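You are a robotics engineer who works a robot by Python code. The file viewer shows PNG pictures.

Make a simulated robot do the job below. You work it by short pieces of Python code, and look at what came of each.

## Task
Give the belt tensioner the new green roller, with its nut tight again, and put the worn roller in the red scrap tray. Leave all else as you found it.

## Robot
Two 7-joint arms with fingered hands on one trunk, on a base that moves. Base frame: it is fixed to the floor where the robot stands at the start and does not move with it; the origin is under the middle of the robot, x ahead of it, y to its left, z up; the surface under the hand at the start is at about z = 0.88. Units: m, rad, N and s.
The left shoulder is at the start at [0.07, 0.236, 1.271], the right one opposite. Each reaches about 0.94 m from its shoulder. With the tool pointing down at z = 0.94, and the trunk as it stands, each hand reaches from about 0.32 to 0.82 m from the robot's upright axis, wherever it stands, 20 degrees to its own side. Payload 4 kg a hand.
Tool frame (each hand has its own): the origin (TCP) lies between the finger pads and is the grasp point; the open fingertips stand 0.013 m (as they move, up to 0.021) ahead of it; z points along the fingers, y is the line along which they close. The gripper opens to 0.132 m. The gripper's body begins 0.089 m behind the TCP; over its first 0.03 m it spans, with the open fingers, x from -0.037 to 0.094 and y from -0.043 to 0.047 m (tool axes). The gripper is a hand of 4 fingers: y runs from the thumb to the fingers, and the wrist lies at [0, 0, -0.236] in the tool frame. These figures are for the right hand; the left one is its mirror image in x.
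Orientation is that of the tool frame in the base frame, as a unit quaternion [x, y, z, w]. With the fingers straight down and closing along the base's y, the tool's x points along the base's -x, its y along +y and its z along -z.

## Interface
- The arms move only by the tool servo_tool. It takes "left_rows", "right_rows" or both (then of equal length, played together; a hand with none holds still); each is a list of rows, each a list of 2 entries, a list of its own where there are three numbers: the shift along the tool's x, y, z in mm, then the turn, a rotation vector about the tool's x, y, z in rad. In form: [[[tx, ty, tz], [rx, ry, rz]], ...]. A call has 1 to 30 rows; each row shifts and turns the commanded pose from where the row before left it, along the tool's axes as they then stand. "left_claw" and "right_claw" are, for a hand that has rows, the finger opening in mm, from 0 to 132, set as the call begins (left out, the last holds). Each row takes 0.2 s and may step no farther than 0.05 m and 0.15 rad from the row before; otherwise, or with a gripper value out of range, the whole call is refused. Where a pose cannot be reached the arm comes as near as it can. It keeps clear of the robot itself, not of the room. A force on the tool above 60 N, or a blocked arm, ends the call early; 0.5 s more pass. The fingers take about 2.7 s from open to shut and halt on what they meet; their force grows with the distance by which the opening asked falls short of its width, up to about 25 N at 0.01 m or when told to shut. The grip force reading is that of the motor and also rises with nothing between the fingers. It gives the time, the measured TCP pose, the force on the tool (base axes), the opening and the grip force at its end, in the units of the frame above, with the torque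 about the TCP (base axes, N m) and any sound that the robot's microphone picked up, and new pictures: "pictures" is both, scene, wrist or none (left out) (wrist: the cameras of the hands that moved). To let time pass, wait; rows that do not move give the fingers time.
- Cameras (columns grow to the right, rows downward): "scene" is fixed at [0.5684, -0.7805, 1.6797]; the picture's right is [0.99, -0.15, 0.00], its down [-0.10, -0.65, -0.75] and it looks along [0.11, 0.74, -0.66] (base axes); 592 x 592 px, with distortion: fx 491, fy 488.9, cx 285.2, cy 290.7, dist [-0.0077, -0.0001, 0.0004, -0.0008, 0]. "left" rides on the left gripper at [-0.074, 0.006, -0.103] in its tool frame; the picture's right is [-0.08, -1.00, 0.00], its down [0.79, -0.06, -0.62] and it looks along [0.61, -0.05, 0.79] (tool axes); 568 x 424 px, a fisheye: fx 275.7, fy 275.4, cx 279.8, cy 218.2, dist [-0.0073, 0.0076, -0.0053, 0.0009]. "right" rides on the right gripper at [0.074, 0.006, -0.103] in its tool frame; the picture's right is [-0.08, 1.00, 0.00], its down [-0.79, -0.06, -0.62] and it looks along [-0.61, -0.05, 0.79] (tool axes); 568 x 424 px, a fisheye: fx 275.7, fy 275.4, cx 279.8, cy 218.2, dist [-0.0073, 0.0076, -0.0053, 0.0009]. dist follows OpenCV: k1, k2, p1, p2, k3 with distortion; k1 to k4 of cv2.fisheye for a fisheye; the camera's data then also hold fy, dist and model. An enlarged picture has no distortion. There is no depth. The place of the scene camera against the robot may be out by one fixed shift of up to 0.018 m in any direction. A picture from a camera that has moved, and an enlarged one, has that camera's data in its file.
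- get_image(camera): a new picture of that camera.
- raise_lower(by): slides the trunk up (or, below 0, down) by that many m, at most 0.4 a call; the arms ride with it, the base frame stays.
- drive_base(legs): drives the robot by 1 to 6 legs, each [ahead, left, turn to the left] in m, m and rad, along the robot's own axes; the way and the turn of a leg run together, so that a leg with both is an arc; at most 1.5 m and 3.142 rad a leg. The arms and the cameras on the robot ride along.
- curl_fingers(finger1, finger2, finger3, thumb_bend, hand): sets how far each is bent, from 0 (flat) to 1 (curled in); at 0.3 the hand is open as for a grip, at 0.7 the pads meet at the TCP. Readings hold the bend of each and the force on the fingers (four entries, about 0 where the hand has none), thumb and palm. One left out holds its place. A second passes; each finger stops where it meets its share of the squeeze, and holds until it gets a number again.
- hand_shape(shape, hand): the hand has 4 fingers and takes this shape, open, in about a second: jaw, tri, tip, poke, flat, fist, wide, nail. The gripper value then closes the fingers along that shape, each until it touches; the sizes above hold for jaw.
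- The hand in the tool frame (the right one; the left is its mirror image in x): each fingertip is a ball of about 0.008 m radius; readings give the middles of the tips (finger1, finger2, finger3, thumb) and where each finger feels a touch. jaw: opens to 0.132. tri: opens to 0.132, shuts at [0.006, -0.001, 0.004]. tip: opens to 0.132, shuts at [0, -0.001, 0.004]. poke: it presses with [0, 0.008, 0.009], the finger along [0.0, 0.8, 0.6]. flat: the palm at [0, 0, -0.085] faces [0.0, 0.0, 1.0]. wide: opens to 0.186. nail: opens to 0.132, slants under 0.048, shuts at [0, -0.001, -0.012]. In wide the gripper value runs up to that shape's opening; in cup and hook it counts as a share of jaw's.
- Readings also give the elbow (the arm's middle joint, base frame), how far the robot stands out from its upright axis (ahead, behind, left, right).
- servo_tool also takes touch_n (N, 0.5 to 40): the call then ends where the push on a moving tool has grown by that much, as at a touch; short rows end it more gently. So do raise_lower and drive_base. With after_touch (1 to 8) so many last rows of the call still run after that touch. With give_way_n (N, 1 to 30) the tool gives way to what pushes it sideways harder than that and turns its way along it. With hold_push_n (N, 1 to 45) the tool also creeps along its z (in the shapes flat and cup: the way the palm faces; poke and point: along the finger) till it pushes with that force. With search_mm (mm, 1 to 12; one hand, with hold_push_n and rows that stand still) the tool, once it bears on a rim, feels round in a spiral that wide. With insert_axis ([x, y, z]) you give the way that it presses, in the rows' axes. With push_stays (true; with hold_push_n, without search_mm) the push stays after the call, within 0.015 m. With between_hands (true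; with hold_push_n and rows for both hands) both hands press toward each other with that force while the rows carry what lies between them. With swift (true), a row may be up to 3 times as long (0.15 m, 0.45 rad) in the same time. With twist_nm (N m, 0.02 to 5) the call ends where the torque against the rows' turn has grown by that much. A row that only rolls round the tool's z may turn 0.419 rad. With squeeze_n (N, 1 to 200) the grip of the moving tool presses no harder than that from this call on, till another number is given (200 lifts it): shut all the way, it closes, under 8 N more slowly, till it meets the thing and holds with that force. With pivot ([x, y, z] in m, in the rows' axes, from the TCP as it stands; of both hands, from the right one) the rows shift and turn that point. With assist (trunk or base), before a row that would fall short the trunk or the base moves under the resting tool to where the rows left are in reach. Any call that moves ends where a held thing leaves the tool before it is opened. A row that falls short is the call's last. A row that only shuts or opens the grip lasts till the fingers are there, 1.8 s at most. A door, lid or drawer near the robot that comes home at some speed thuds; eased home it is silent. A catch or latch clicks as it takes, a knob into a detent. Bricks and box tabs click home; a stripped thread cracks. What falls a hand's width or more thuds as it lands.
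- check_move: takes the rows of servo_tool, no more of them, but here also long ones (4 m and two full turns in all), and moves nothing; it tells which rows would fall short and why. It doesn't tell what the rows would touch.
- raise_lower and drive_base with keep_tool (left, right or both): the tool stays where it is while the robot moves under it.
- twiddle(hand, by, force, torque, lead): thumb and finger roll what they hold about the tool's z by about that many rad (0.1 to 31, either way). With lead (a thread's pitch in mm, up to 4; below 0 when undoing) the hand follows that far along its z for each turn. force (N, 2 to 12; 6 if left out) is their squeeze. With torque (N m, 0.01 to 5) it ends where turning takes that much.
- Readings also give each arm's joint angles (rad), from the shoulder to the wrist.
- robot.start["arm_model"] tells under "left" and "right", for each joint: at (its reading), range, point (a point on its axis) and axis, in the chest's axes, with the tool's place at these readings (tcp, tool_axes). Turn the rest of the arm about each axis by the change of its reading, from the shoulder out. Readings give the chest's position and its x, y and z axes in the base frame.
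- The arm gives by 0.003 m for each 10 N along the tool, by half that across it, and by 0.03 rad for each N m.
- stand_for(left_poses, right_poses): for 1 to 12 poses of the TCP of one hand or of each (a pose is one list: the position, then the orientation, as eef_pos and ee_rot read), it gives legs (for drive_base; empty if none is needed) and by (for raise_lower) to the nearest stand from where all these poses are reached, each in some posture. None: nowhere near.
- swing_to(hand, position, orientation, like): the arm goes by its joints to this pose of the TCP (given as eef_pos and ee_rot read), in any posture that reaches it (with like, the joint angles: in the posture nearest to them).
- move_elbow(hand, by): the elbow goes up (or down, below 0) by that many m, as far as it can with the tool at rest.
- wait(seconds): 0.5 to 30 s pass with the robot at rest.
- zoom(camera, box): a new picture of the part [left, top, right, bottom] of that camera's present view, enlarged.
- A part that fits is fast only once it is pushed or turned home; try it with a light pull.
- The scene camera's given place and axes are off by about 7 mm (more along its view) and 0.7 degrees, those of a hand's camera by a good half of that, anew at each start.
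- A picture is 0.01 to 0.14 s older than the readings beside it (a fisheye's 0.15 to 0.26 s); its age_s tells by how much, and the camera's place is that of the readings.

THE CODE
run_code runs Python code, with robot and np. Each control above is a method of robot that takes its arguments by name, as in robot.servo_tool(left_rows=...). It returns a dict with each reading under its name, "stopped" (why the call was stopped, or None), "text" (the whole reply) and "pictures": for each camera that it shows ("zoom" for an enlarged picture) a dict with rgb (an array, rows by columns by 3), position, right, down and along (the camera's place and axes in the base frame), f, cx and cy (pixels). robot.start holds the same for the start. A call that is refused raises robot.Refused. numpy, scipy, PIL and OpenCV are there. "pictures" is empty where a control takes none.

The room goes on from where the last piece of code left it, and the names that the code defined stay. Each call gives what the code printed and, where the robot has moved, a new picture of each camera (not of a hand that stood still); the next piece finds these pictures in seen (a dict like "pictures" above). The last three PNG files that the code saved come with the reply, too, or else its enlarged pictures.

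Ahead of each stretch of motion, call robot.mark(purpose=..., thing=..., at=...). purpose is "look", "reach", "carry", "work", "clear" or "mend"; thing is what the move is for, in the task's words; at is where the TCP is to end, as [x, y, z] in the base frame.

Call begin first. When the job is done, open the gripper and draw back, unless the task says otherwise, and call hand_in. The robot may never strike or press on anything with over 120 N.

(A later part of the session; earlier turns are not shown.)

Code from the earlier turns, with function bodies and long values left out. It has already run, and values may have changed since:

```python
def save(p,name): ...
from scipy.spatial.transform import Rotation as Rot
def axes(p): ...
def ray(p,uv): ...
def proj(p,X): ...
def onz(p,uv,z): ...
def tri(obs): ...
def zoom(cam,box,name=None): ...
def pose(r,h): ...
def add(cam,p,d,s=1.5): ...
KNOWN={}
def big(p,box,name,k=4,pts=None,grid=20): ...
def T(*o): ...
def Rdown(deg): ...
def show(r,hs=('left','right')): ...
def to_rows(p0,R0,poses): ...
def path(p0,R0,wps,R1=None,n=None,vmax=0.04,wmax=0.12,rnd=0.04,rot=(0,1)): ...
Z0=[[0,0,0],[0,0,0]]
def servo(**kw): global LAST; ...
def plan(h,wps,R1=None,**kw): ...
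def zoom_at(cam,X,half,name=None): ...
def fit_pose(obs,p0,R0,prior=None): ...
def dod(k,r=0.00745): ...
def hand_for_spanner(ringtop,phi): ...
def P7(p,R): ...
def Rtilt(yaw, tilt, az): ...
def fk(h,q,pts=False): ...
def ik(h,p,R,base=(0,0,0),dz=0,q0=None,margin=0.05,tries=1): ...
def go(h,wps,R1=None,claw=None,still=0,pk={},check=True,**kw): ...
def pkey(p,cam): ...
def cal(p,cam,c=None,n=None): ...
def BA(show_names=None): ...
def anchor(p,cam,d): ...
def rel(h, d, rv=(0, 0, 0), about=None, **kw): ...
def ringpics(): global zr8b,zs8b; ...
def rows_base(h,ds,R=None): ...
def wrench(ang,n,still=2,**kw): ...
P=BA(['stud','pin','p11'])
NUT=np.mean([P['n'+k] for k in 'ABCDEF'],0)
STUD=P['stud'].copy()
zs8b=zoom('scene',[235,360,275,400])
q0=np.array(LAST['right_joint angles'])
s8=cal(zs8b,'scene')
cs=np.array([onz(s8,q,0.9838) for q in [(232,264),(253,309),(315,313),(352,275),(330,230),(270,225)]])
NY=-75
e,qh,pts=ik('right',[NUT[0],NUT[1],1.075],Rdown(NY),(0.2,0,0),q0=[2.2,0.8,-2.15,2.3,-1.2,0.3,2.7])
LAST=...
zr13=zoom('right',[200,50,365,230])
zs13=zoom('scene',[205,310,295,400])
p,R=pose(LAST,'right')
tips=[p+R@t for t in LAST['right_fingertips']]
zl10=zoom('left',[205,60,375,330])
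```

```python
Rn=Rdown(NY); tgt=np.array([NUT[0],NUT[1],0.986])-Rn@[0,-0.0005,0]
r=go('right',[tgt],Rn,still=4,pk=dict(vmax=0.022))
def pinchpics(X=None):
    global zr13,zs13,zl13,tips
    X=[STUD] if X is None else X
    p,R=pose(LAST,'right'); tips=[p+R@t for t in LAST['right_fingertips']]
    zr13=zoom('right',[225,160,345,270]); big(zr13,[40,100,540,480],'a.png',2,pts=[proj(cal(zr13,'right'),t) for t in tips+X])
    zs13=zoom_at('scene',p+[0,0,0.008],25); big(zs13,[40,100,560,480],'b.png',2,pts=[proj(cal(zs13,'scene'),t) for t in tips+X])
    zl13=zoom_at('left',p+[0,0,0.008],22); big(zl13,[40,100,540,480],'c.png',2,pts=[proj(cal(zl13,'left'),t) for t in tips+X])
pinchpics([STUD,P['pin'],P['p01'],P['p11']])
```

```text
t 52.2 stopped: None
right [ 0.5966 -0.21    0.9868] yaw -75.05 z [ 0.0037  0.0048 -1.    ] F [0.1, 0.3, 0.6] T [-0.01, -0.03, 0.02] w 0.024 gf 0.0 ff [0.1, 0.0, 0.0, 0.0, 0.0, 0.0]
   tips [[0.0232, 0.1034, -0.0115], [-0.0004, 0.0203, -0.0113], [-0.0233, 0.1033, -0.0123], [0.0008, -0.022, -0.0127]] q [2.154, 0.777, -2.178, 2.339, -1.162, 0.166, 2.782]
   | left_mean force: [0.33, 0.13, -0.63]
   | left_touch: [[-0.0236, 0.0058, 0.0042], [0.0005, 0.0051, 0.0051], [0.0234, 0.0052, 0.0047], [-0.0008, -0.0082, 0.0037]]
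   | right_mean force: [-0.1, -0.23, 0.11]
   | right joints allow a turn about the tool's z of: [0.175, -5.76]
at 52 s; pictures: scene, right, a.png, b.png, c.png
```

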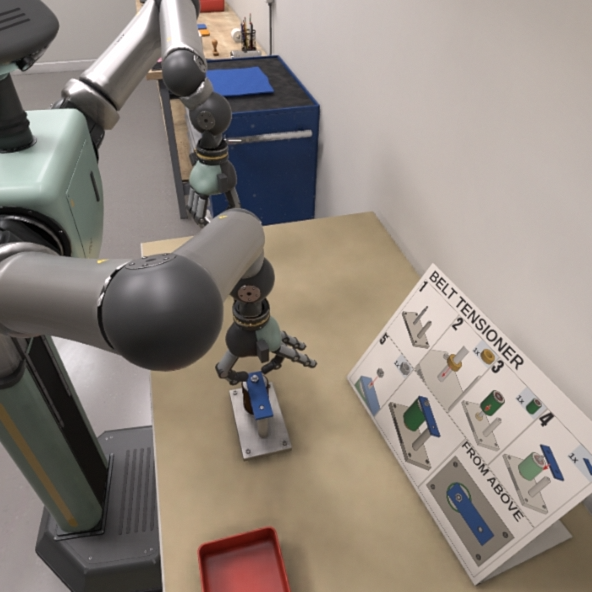

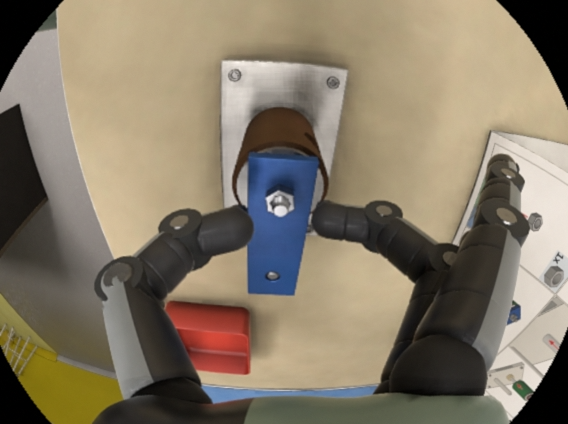

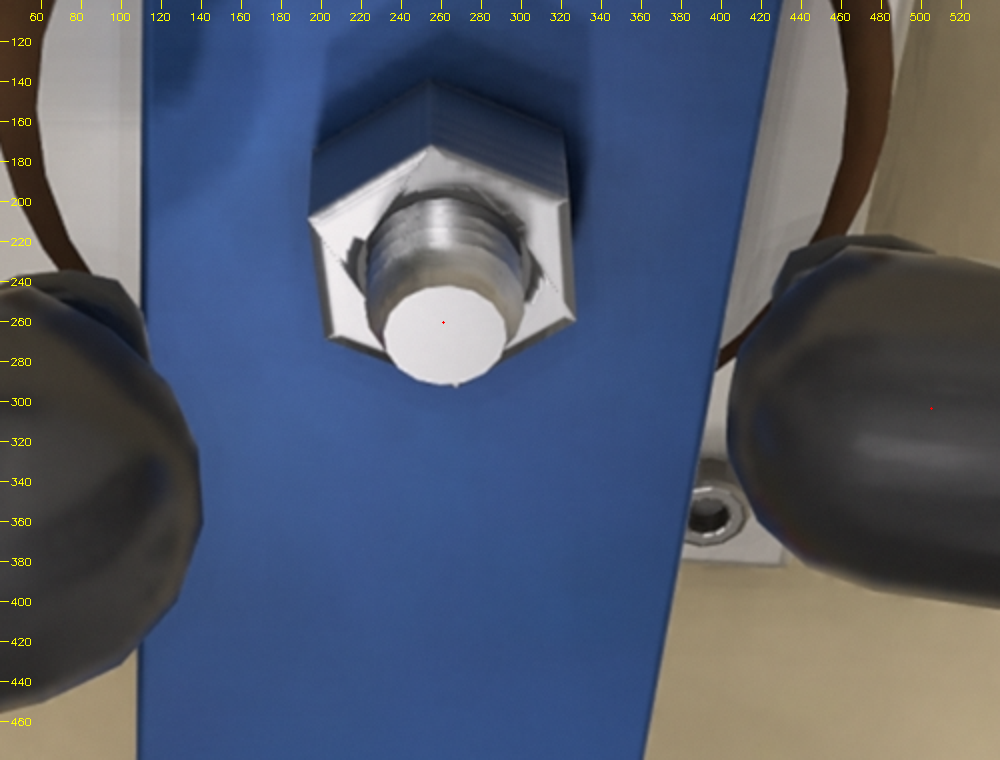

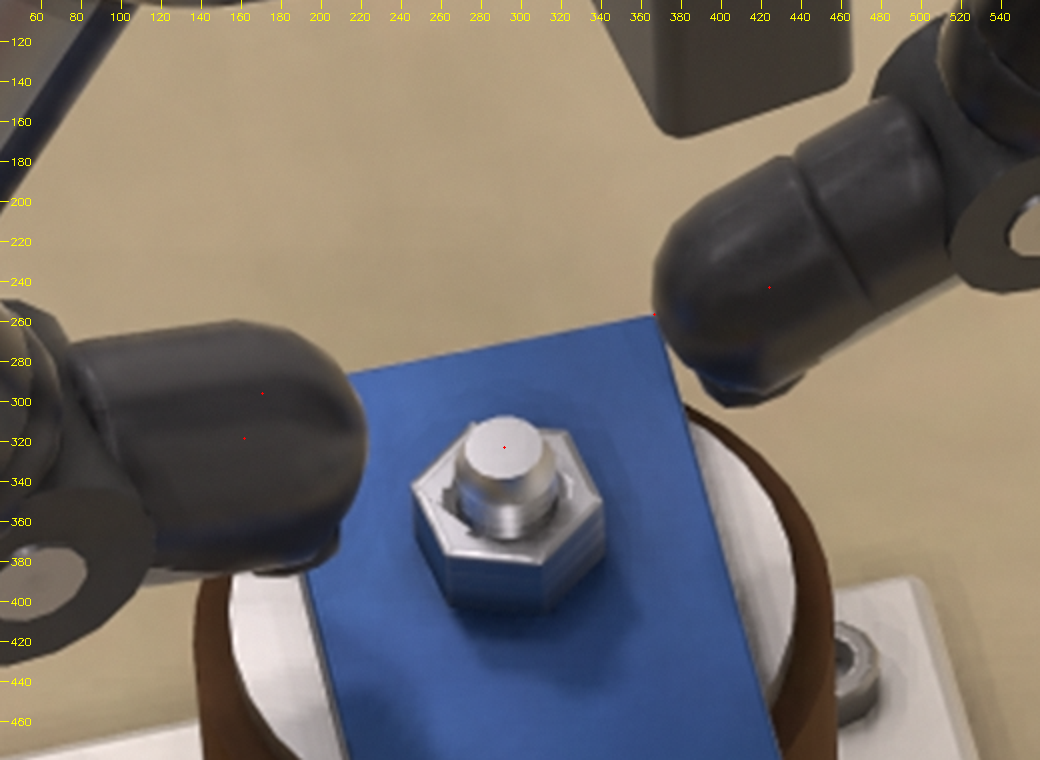

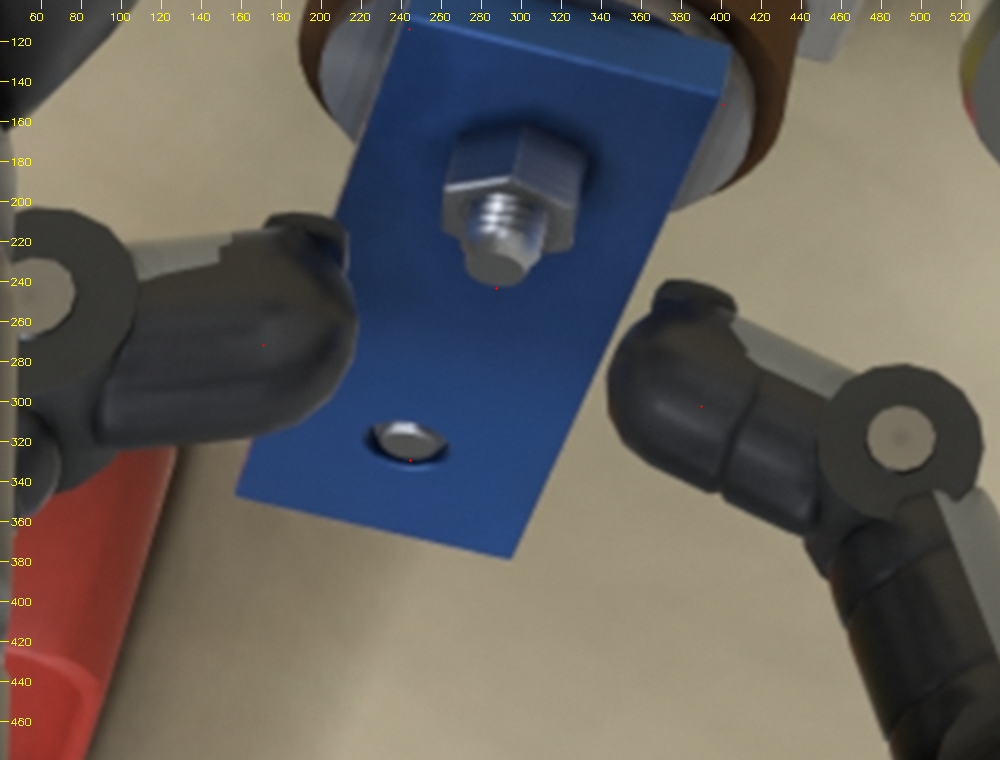

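```python
KNOWN['Rn1']=tips[1]; KNOWN['Rn3']=tips[3]
zr14=zoom('right',[200,50,365,300]); big(zr14,[120,0,460,568],'a.png',2,pts=[proj(cal(zr14,'right'),P[k]) for k in ('stud','pin','b00','b10','b01','p00','p10','p01','p11')])
add('right',zr13,dict(stud=(262,267),b10=(395,356)),2)
add('left',zl13,dict(stud=(287,233),pin=(242,320),p00=(157,347),p10=(295,378),p11=(398,148),p01=(243,112),tf=(388,288),tt=(163,266)),2)
add('scene',zs13,dict(stud=(292,323),tf=(420,246),tt=(160,322),p11=(367,256)),2)
add('right',zr13,dict(tf=(497,310),tt=(30,345)),4)
P=BA(['stud','pin','tf','tt','p00','p10','p01','p11']); print(tips[1],tips[3])
NUT=np.mean([P['n'+k] for k in 'ABCDEF'],0); STUD=P['stud'].copy()
p,R=pose(LAST,'right'); print('stud from tips mid (tool axes)',R.T@(STUD-(P['tf']+P['tt'])/2),R.T@(STUD-(tips[1]+tips[3])/2))
```

```text
scene [-0.01   -0.0186 -0.0056 -0.0053  0.0066 -0.005 ]
left [ 0.0021  0.002   0.0003 -0.0032  0.0027 -0.0045]
right [ 0.0004 -0.001   0.0031 -0.0028 -0.0028  0.003 ]
stud [ 0.5949 -0.2108  0.9893] [('s', (0.1, -0.7)), ('r', (1.4, 1.5)), ('l', (0.9, 1.6)), ('s', (0.6, 0.5)), ('r', (-0.2, -0.2)), ('l', (-1.0, 0.6)), ('r', (-0.2, -0.1)), ('l', (-0.2, -0.1)), ('s', (1.3, -0.3)), ('r', (-0.0, 0.1)), ('l', (-0.6, 1.3)), ('s', (-0.4, 0.3))]
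pin [ 0.6008 -0.2703  0.9773] [('s', (-0.2, -0.7)), ('r', (0.2, -0.7)), ('l', (-0.5, 1.1)), ('r', (-0.5, 0.2)), ('l', (0.3, 0.5)), ('l', (1.0, 0.6))]
tf [ 0.6156 -0.2054  0.9975] [('r', (0.9, -3.9)), ('l', (-1.3, 1.4)), ('s', (0.5, 0.5))]
tt [ 0.5743 -0.2158  0.9997] [('r', (0.4, 2.9)), ('l', (2.6, -0.5)), ('s', (-2.1, -0.0))]
p00 [ 0.5872 -0.2915  0.9776] [('s', (-0.1, -0.4)), ('r', (0.5, -0.6)), ('l', (-0.2, -0.2)), ('r', (-0.5, -0.0)), ('l', (0.5, 0.5))]
p10 [ 0.6185 -0.2882  0.9772] [('s', (0.1, 0.2)), ('r', (1.2, 0.8)), ('l', (0.6, 0.2)), ('r', (-0.5, -0.3)), ('l', (0.0, -0.9))]
p01 [ 0.5773 -0.1931  0.9773] [('s', (0.1, 0.6)), ('l', (1.7, 0.5)), ('r', (0.1, 0.4)), ('r', (-0.0, 0.3)), ('s', (0.1, -0.7)), ('l', (-1.8, -1.8))]
p11 [ 0.6085 -0.1896  0.9772] [('s', (0.1, -1.3)), ('r', (-1.4, 0.1)), ('l', (-0.7, -0.3)), ('r', (-0.1, 0.2)), ('l', (-0.1, -0.1)), ('s', (-0.6, -0.1))]
rms 0.8936204066270304
[ 0.6163 -0.2052  0.9982] [ 0.5751 -0.215   0.9994]
stud from tips mid (tool axes) [-0.0002 -0.0002  0.0093] [-0.0005 -0.001   0.0095]
at 52 s; pictures: a.png
```

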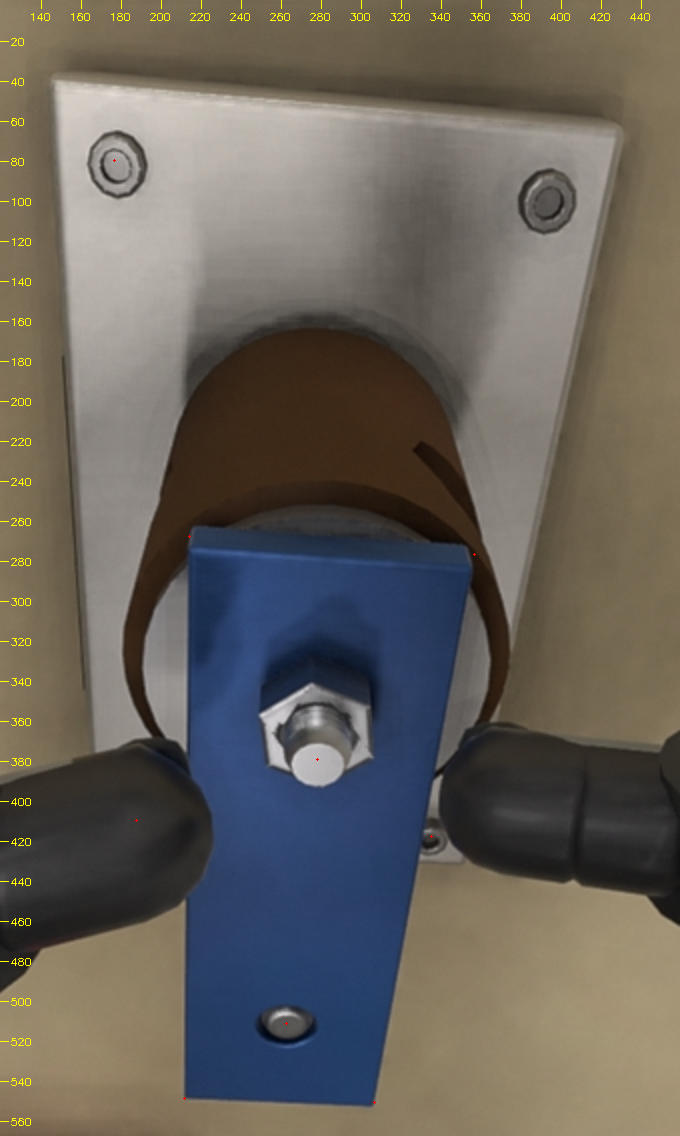

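```python
r=servo(right_rows=rows_base('right',[(0.2,-0.1,-2),(0,0,-2.5),(0,0,-2.5),(0,0,-2),(0,0,-1.2),(0,0,-1),(0,0,-1),(0,0,-1),(0,0,-1)])+[Z0]*3,right_claw=19,touch_n=1.5); show(r,('right',))
pinchpics()
```

```text
t 54.8 stopped: stopped in row 10 (right hand): the force on the tool changed by as much as was asked; the commanded pose now lies on the row's line, as far along as the tool got
right [ 0.5967 -0.2098  0.974 ] yaw -75.05 z [ 0.0037  0.0048 -1.    ] F [-0.3, -1.0, 0.6] T [-0.02, 0.01, 0.01] w 0.0188 gf 0.0 ff [0.0, 0.0, 0.1, 0.0, 0.1, 0.0]
   tips [[0.0232, 0.1034, -0.0115], [0.0, 0.0167, -0.012], [-0.0233, 0.1033, -0.0123], [0.0006, -0.0192, -0.0128]] q [2.119, 0.771, -2.189, 2.332, -1.15, 0.129, 2.779]
   | left_touch: [[-0.0229, 0.0057, 0.0037], [0.0009, 0.0049, 0.005], [0.0223, 0.0056, 0.0058], [0.0, -0.0077, 0.0042]]
   | right joints allow a turn about the tool's z of: [0.175, -5.76]
   | stopped in row 10 (right hand): the force on the tool changed by as much as was asked; the commanded pose now lies on the row's line, as far along as the tool got
at 55 s; pictures: scene, right, a.png, b.png, c.png
```

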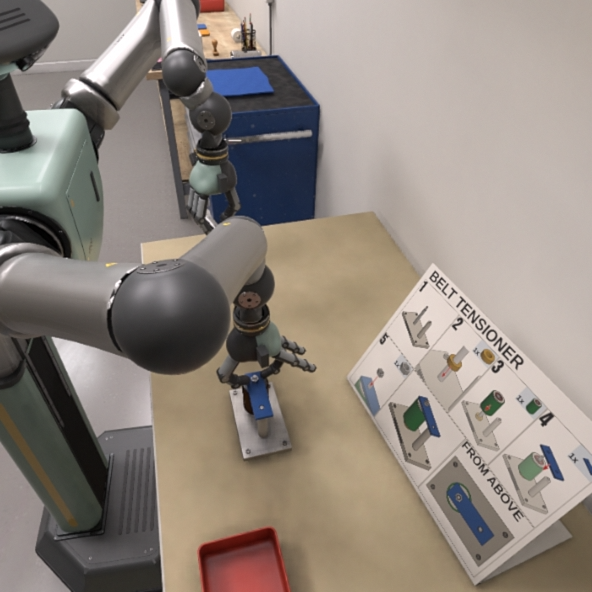

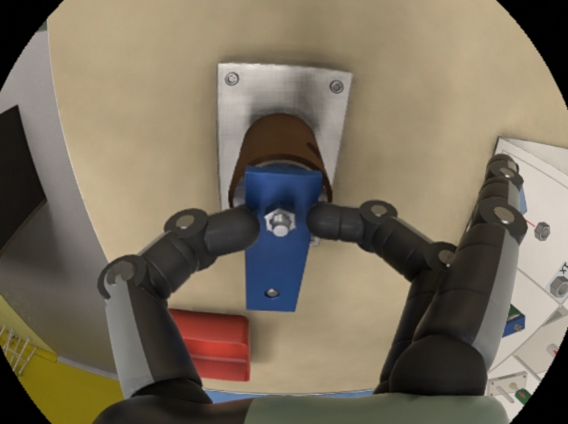

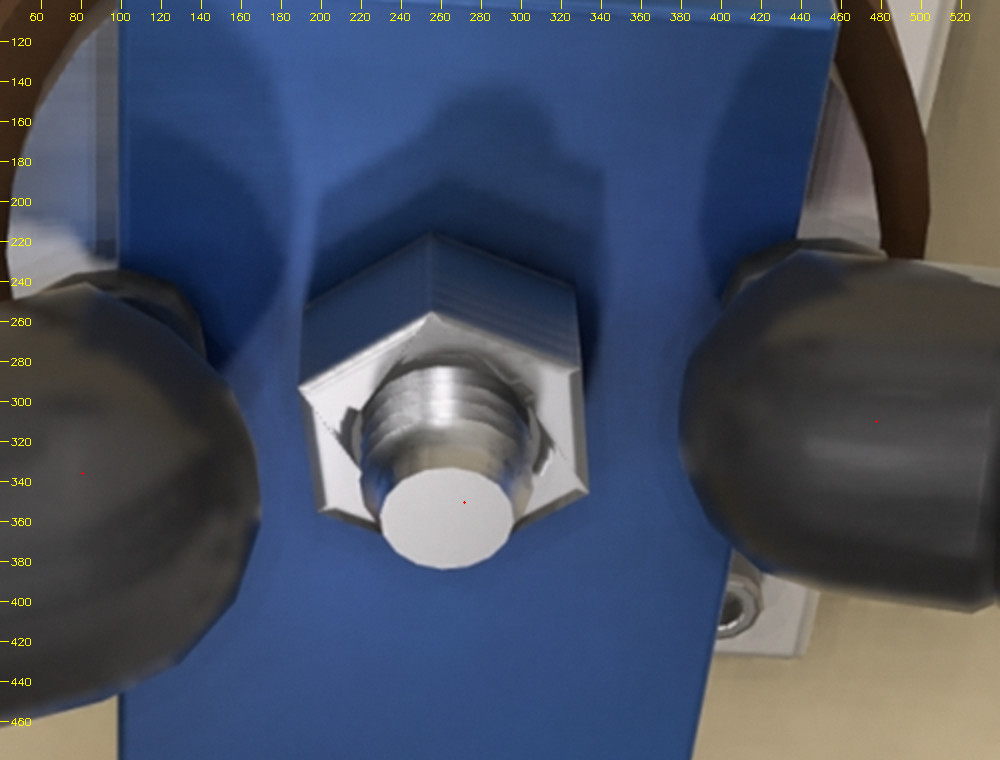

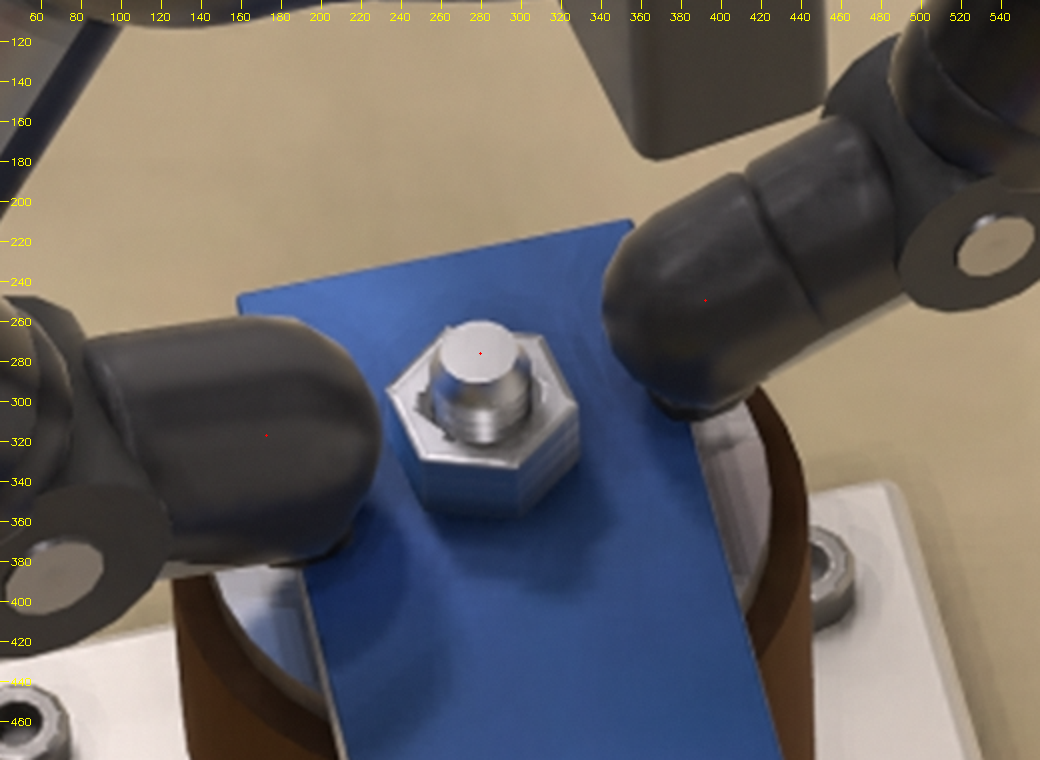

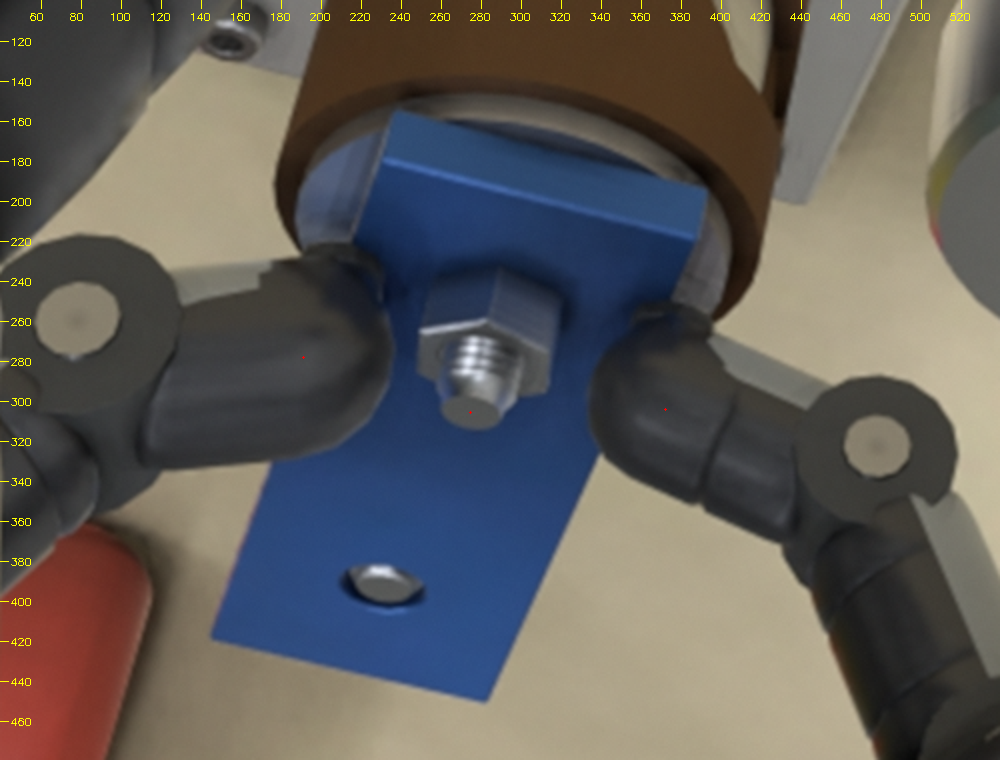

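```python
robot.mark(purpose='work',thing='nut',at=[0.596,-0.21,0.985])
LAST=robot.twiddle(hand='right',by=-18,force=5,lead=-0.8); show(LAST,('right',))
pinchpics()
```

```text
t 91.3 stopped: the grip shut on nothing
right [ 0.594  -0.2104  0.9842] yaw -124.98 z [-0.0073  0.0097 -0.9999] F [0.2, 1.2, 2.1] T [-0.01, 0.03, 0.01] w 0.0003 gf 5.1 ff [0.0, 0.0, 0.0, 0.0, 0.0, 0.0]
   tips [[0.0224, 0.0883, -0.001], [-0.0006, 0.0044, -0.0123], [-0.0234, 0.0883, -0.0013], [-0.0004, -0.0092, -0.0143]] q [1.84, 0.874, -1.794, 2.316, -1.435, 0.12, -2.677]
   | left_touch: [[-0.0229, 0.0072, 0.0042], [0.0008, 0.0065, 0.0049], [0.0233, 0.0052, 0.0053], [-0.0002, -0.0074, 0.0046]]
   | fingers rolled: -11.694
   | strokes: 4
at 91 s; pictures: scene, right, a.png, b.png, c.png
```

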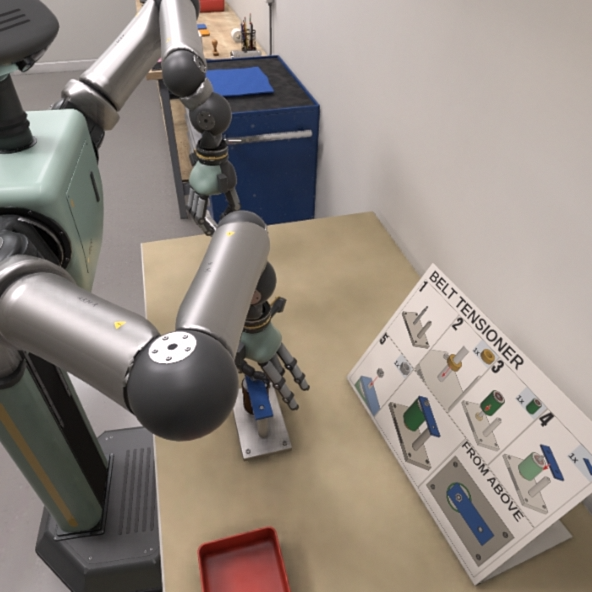

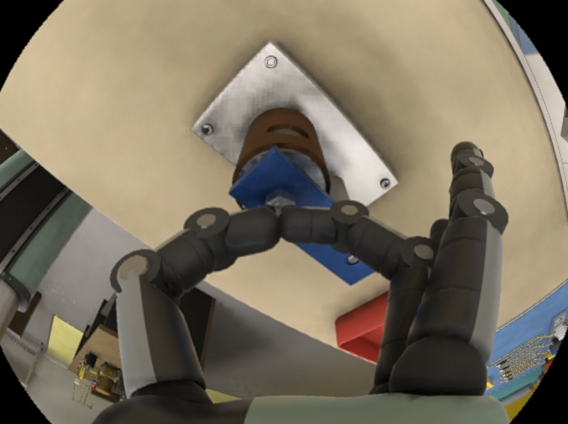

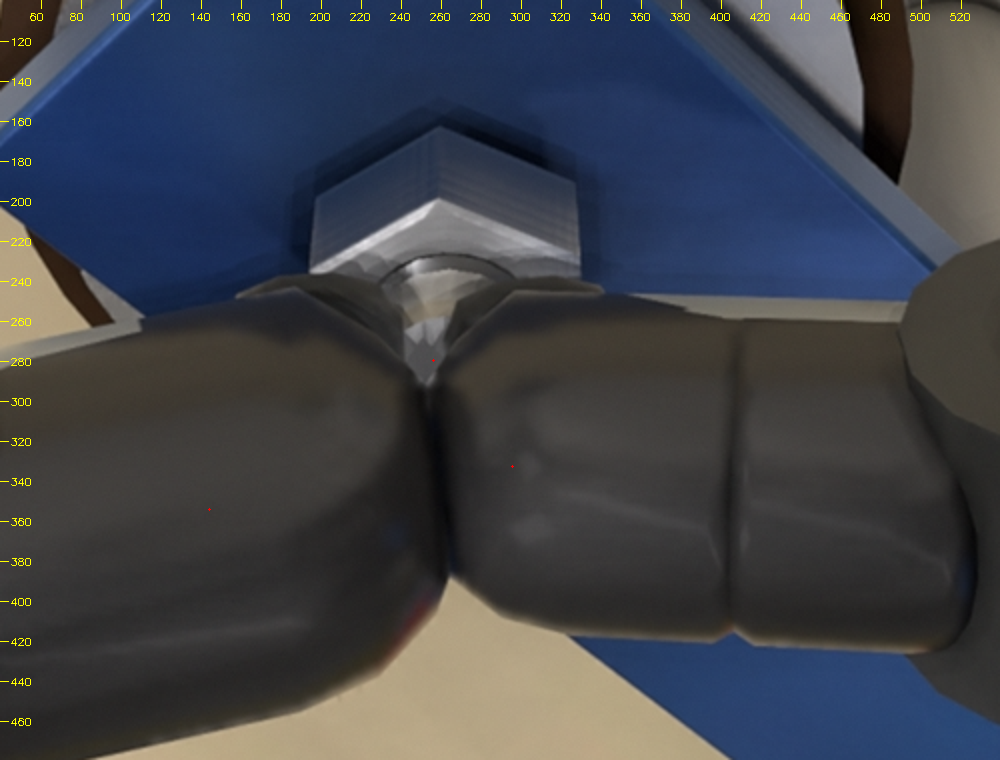

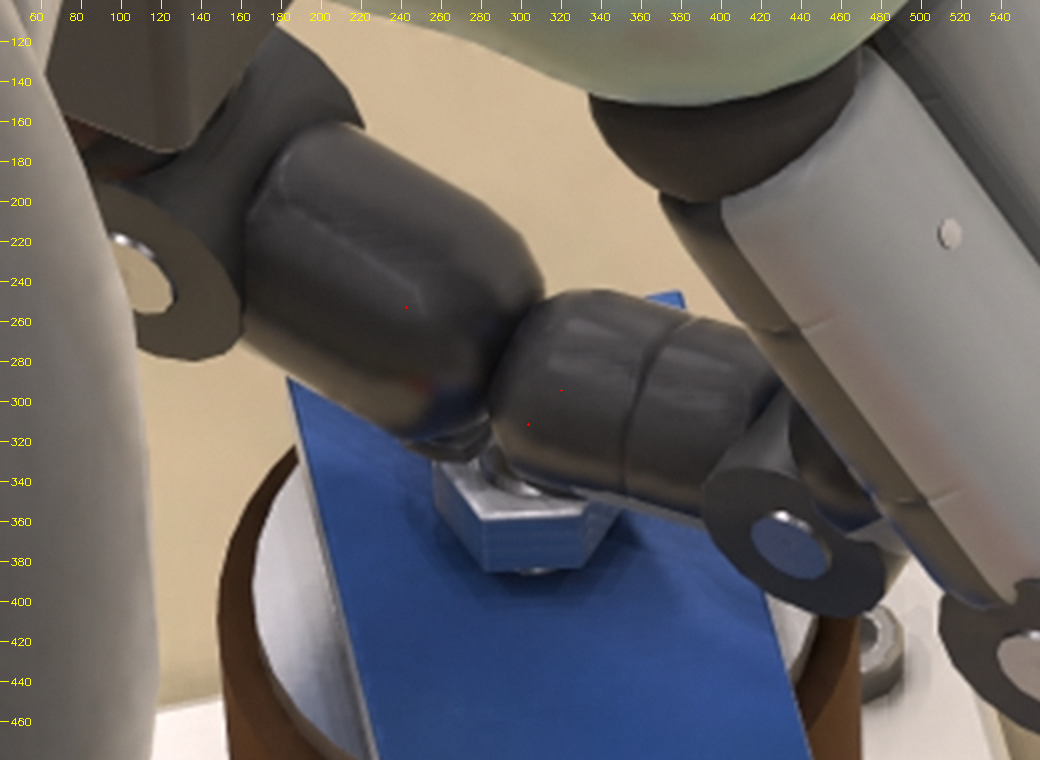

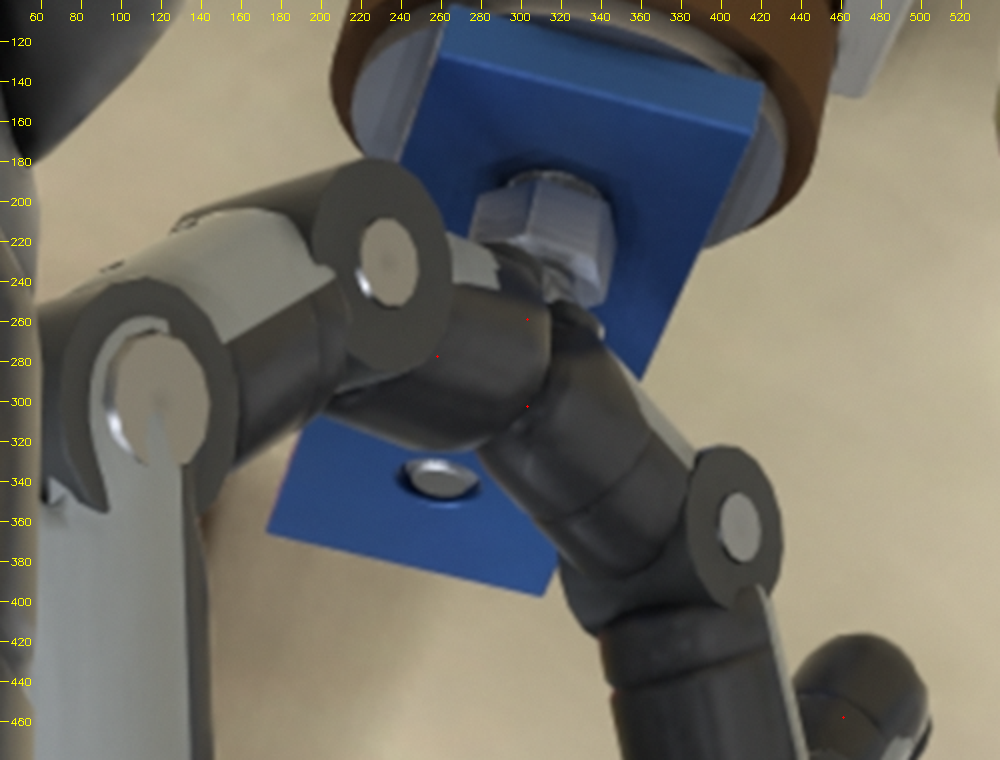

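```python
p,R=pose(LAST,'right')
def roll_rows(ang,dz_mm=0,n=None):
    # ang: rad, + is anticlockwise from above; dz_mm: + is up
    n=n or int(np.ceil(abs(ang)/0.41+0.6)); w=np.ones(n); w[0]=w[-1]=0.7; w/=w.sum()
    return [[[0,0,-dz_mm*a],[0,0,-ang*a]] for a in w]
robot.mark(purpose='mend',thing='nut',at=[float(STUD[0]),float(STUD[1]),0.9745])
rows=[Z0]+roll_rows(-np.radians(300))
R1=R@Rot.from_rotvec([0,0,np.radians(300)]).as_matrix()
tg=np.array([STUD[0],STUD[1],0.9745])
rows+=to_rows(p,R1,path(p,R1,[tg],Rdown(-65),n=4))+[Z0]*3
print(robot.check_move(right_rows=rows)['text'])
r=servo(right_rows=rows,right_claw=21); show(r,('right',))
pinchpics()
```

```text
every row is in reach
right fingertips at the last pose, as now bent (base frame): [[0.666, -0.154, 0.974], [0.601, -0.21, 0.985], [0.686, -0.196, 0.974], [0.587, -0.217, 0.987]]
t 96.7 stopped: None
right [ 0.5966 -0.2122  0.9728] yaw -64.84 z [-0.0017  0.0011 -1.    ] F [0.1, 0.7, 1.0] T [0.02, -0.02, -0.01] w 0.0203 gf 0.1 ff [0.1, 0.6, 0.0, 0.0, 0.1, 0.0]
   tips [[0.0235, 0.1017, -0.0117], [-0.0002, 0.018, -0.0106], [-0.0235, 0.102, -0.0121], [0.0004, -0.0203, -0.0129]] q [1.977, 0.829, -2.012, 2.318, -1.288, 0.106, 2.573]
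   | left_mean force: [-0.52, -0.05, -0.72]
   | left_touch: [[-0.0222, 0.0059, 0.0035], [0.0003, 0.0063, 0.0053], [0.0231, 0.0062, 0.0049], [-0.0002, -0.0081, 0.004]]
   | right_mean force: [-0.14, 0.15, 1.0]
   | right_touch: [-, [0.0004, 0.0128, -0.0032], -, -]
   | right joints allow a turn about the tool's z of: [0.349, -5.585]
at 97 s; pictures: scene, right, a.png, b.png, c.png
```

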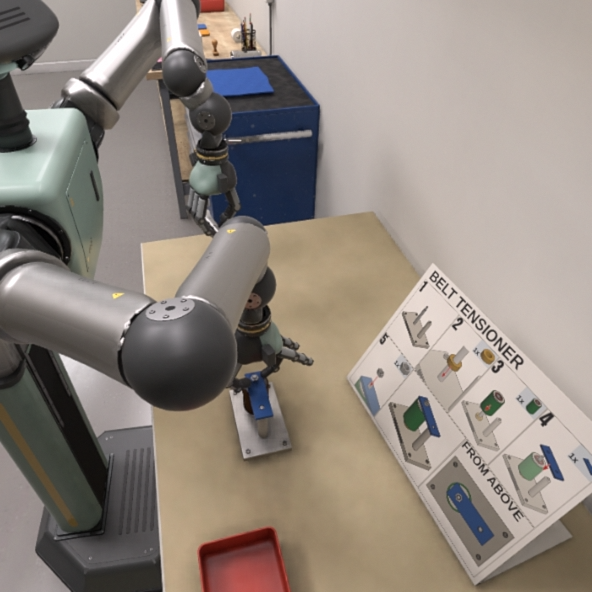

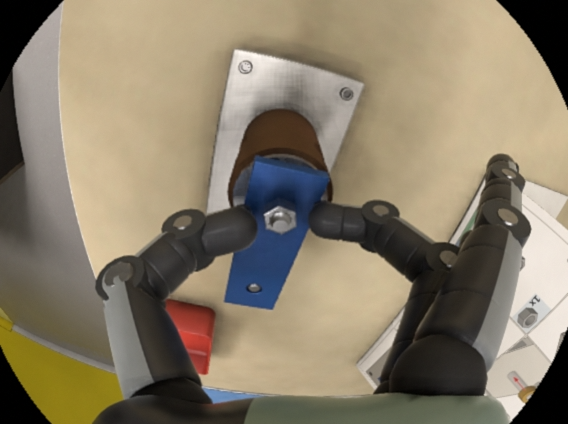

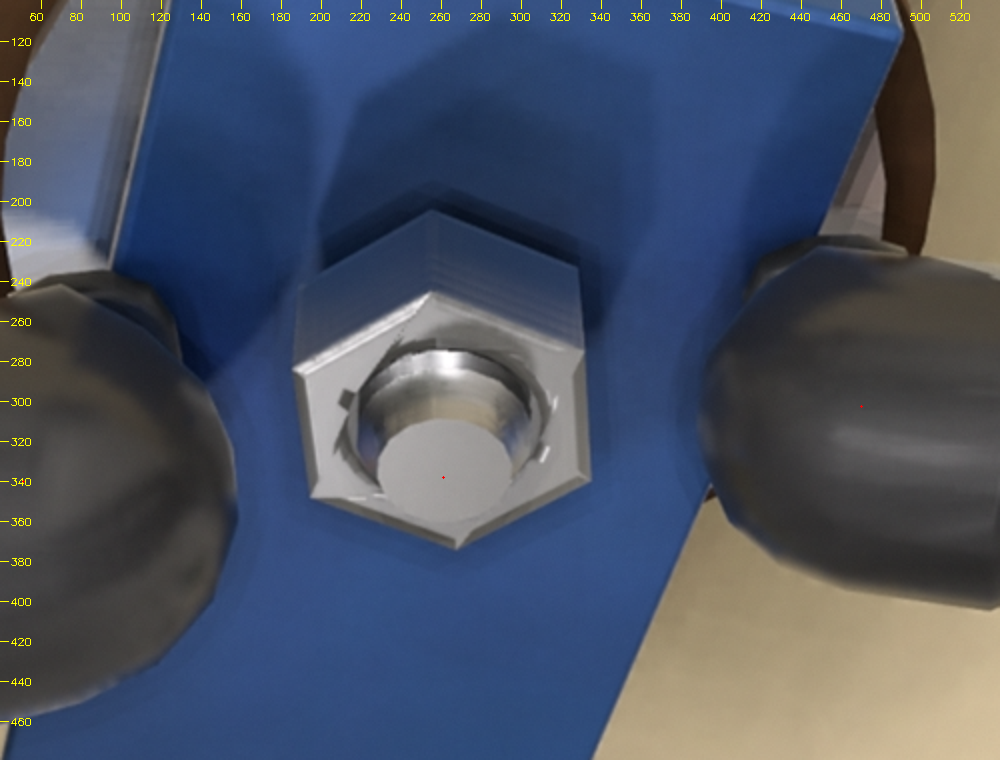

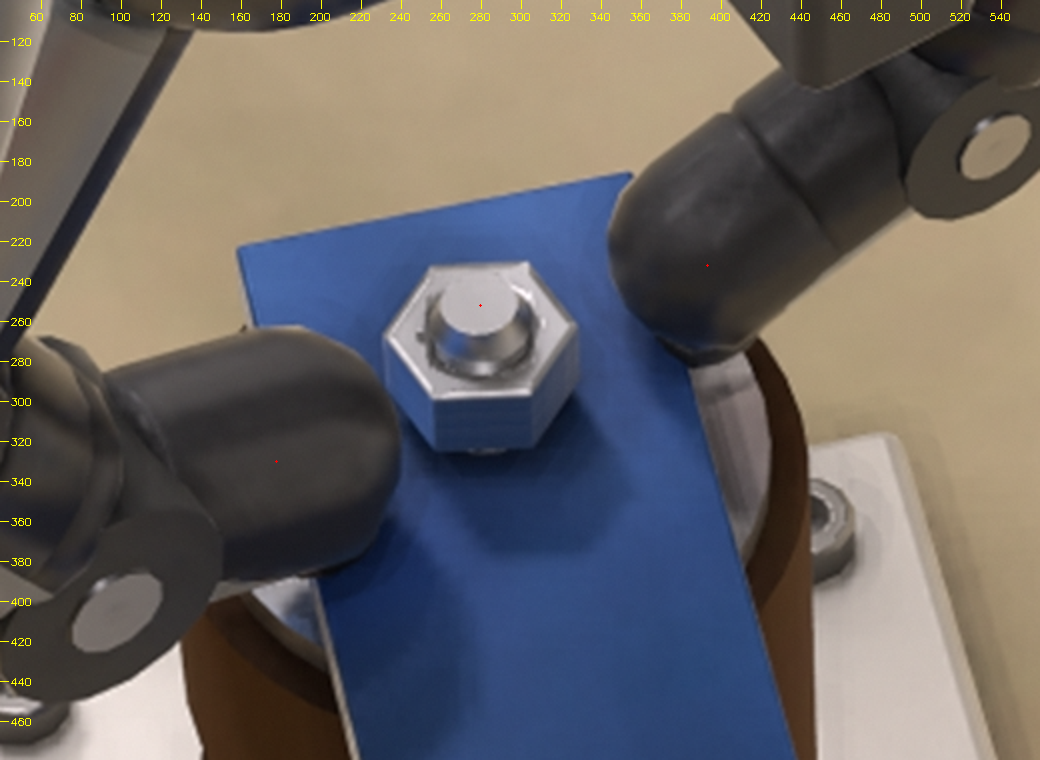

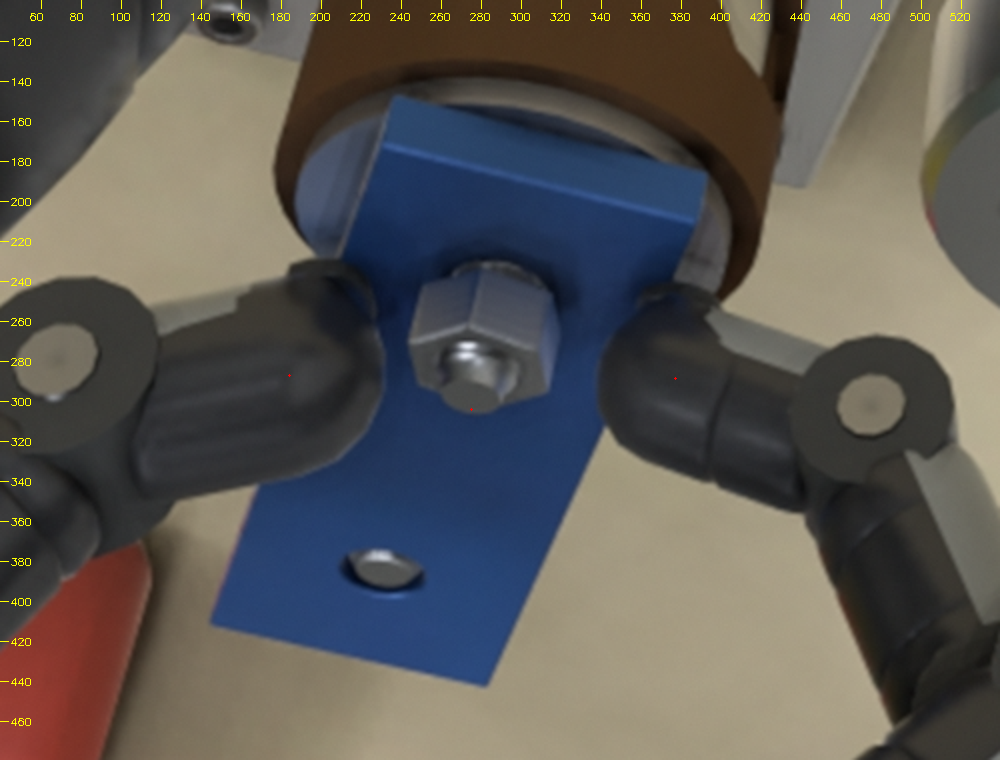

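```python
def in_tool(h,pic,uv,z):
    p,R=pose(LAST,h); return R.T@(onz(cal(pic,h,n=np.zeros(6)),uv,z)-p)
d=in_tool('right',zr13,(262,335),STUD[2]); print(d)
robot.mark(purpose='work',thing='nut',at=[float(STUD[0]),float(STUD[1]),0.983])
r=servo(right_rows=[[[1000*d[0]*0.9,1000*d[1]*0.5,-0.8],[0,0,0]],Z0,Z0],right_claw=0,squeeze_n=8); show(r,('right',))
pinchpics()
```

```text
[ 0.0024 -0.0009 -0.0165]
t 97.8 stopped: None
right [ 0.5967 -0.2105  0.9737] yaw -64.84 z [-0.0017  0.0011 -1.    ] F [1.3, 0.2, 0.4] T [-0.07, 0.01, 0.03] w 0.0104 gf 8.0 ff [0.0, 2.9, 0.0, 0.0, 1.4, 0.0]
   tips [[0.0223, 0.1011, -0.0107], [0.0001, 0.0112, -0.0111], [-0.0225, 0.101, -0.0111], [-0.0001, -0.0163, -0.0132]] q [1.977, 0.826, -2.007, 2.321, -1.29, 0.108, 2.583]
   | left_mean force: [0.14, -0.59, -0.97]
   | left_touch: [[-0.0231, 0.006, 0.0039], [0.0001, 0.0058, 0.0044], [0.0227, 0.0061, 0.0052], [-0.0004, -0.0084, 0.0043]]
   | right_mean force: [0.05, 0.37, 0.05]
   | right_touch: [-, [0.0006, 0.005, -0.0115], -, [0.0004, -0.0082, -0.0114]]
   | right joints allow a turn about the tool's z of: [0.349, -5.585]
at 98 s; pictures: scene, right, a.png, b.png, c.png
```

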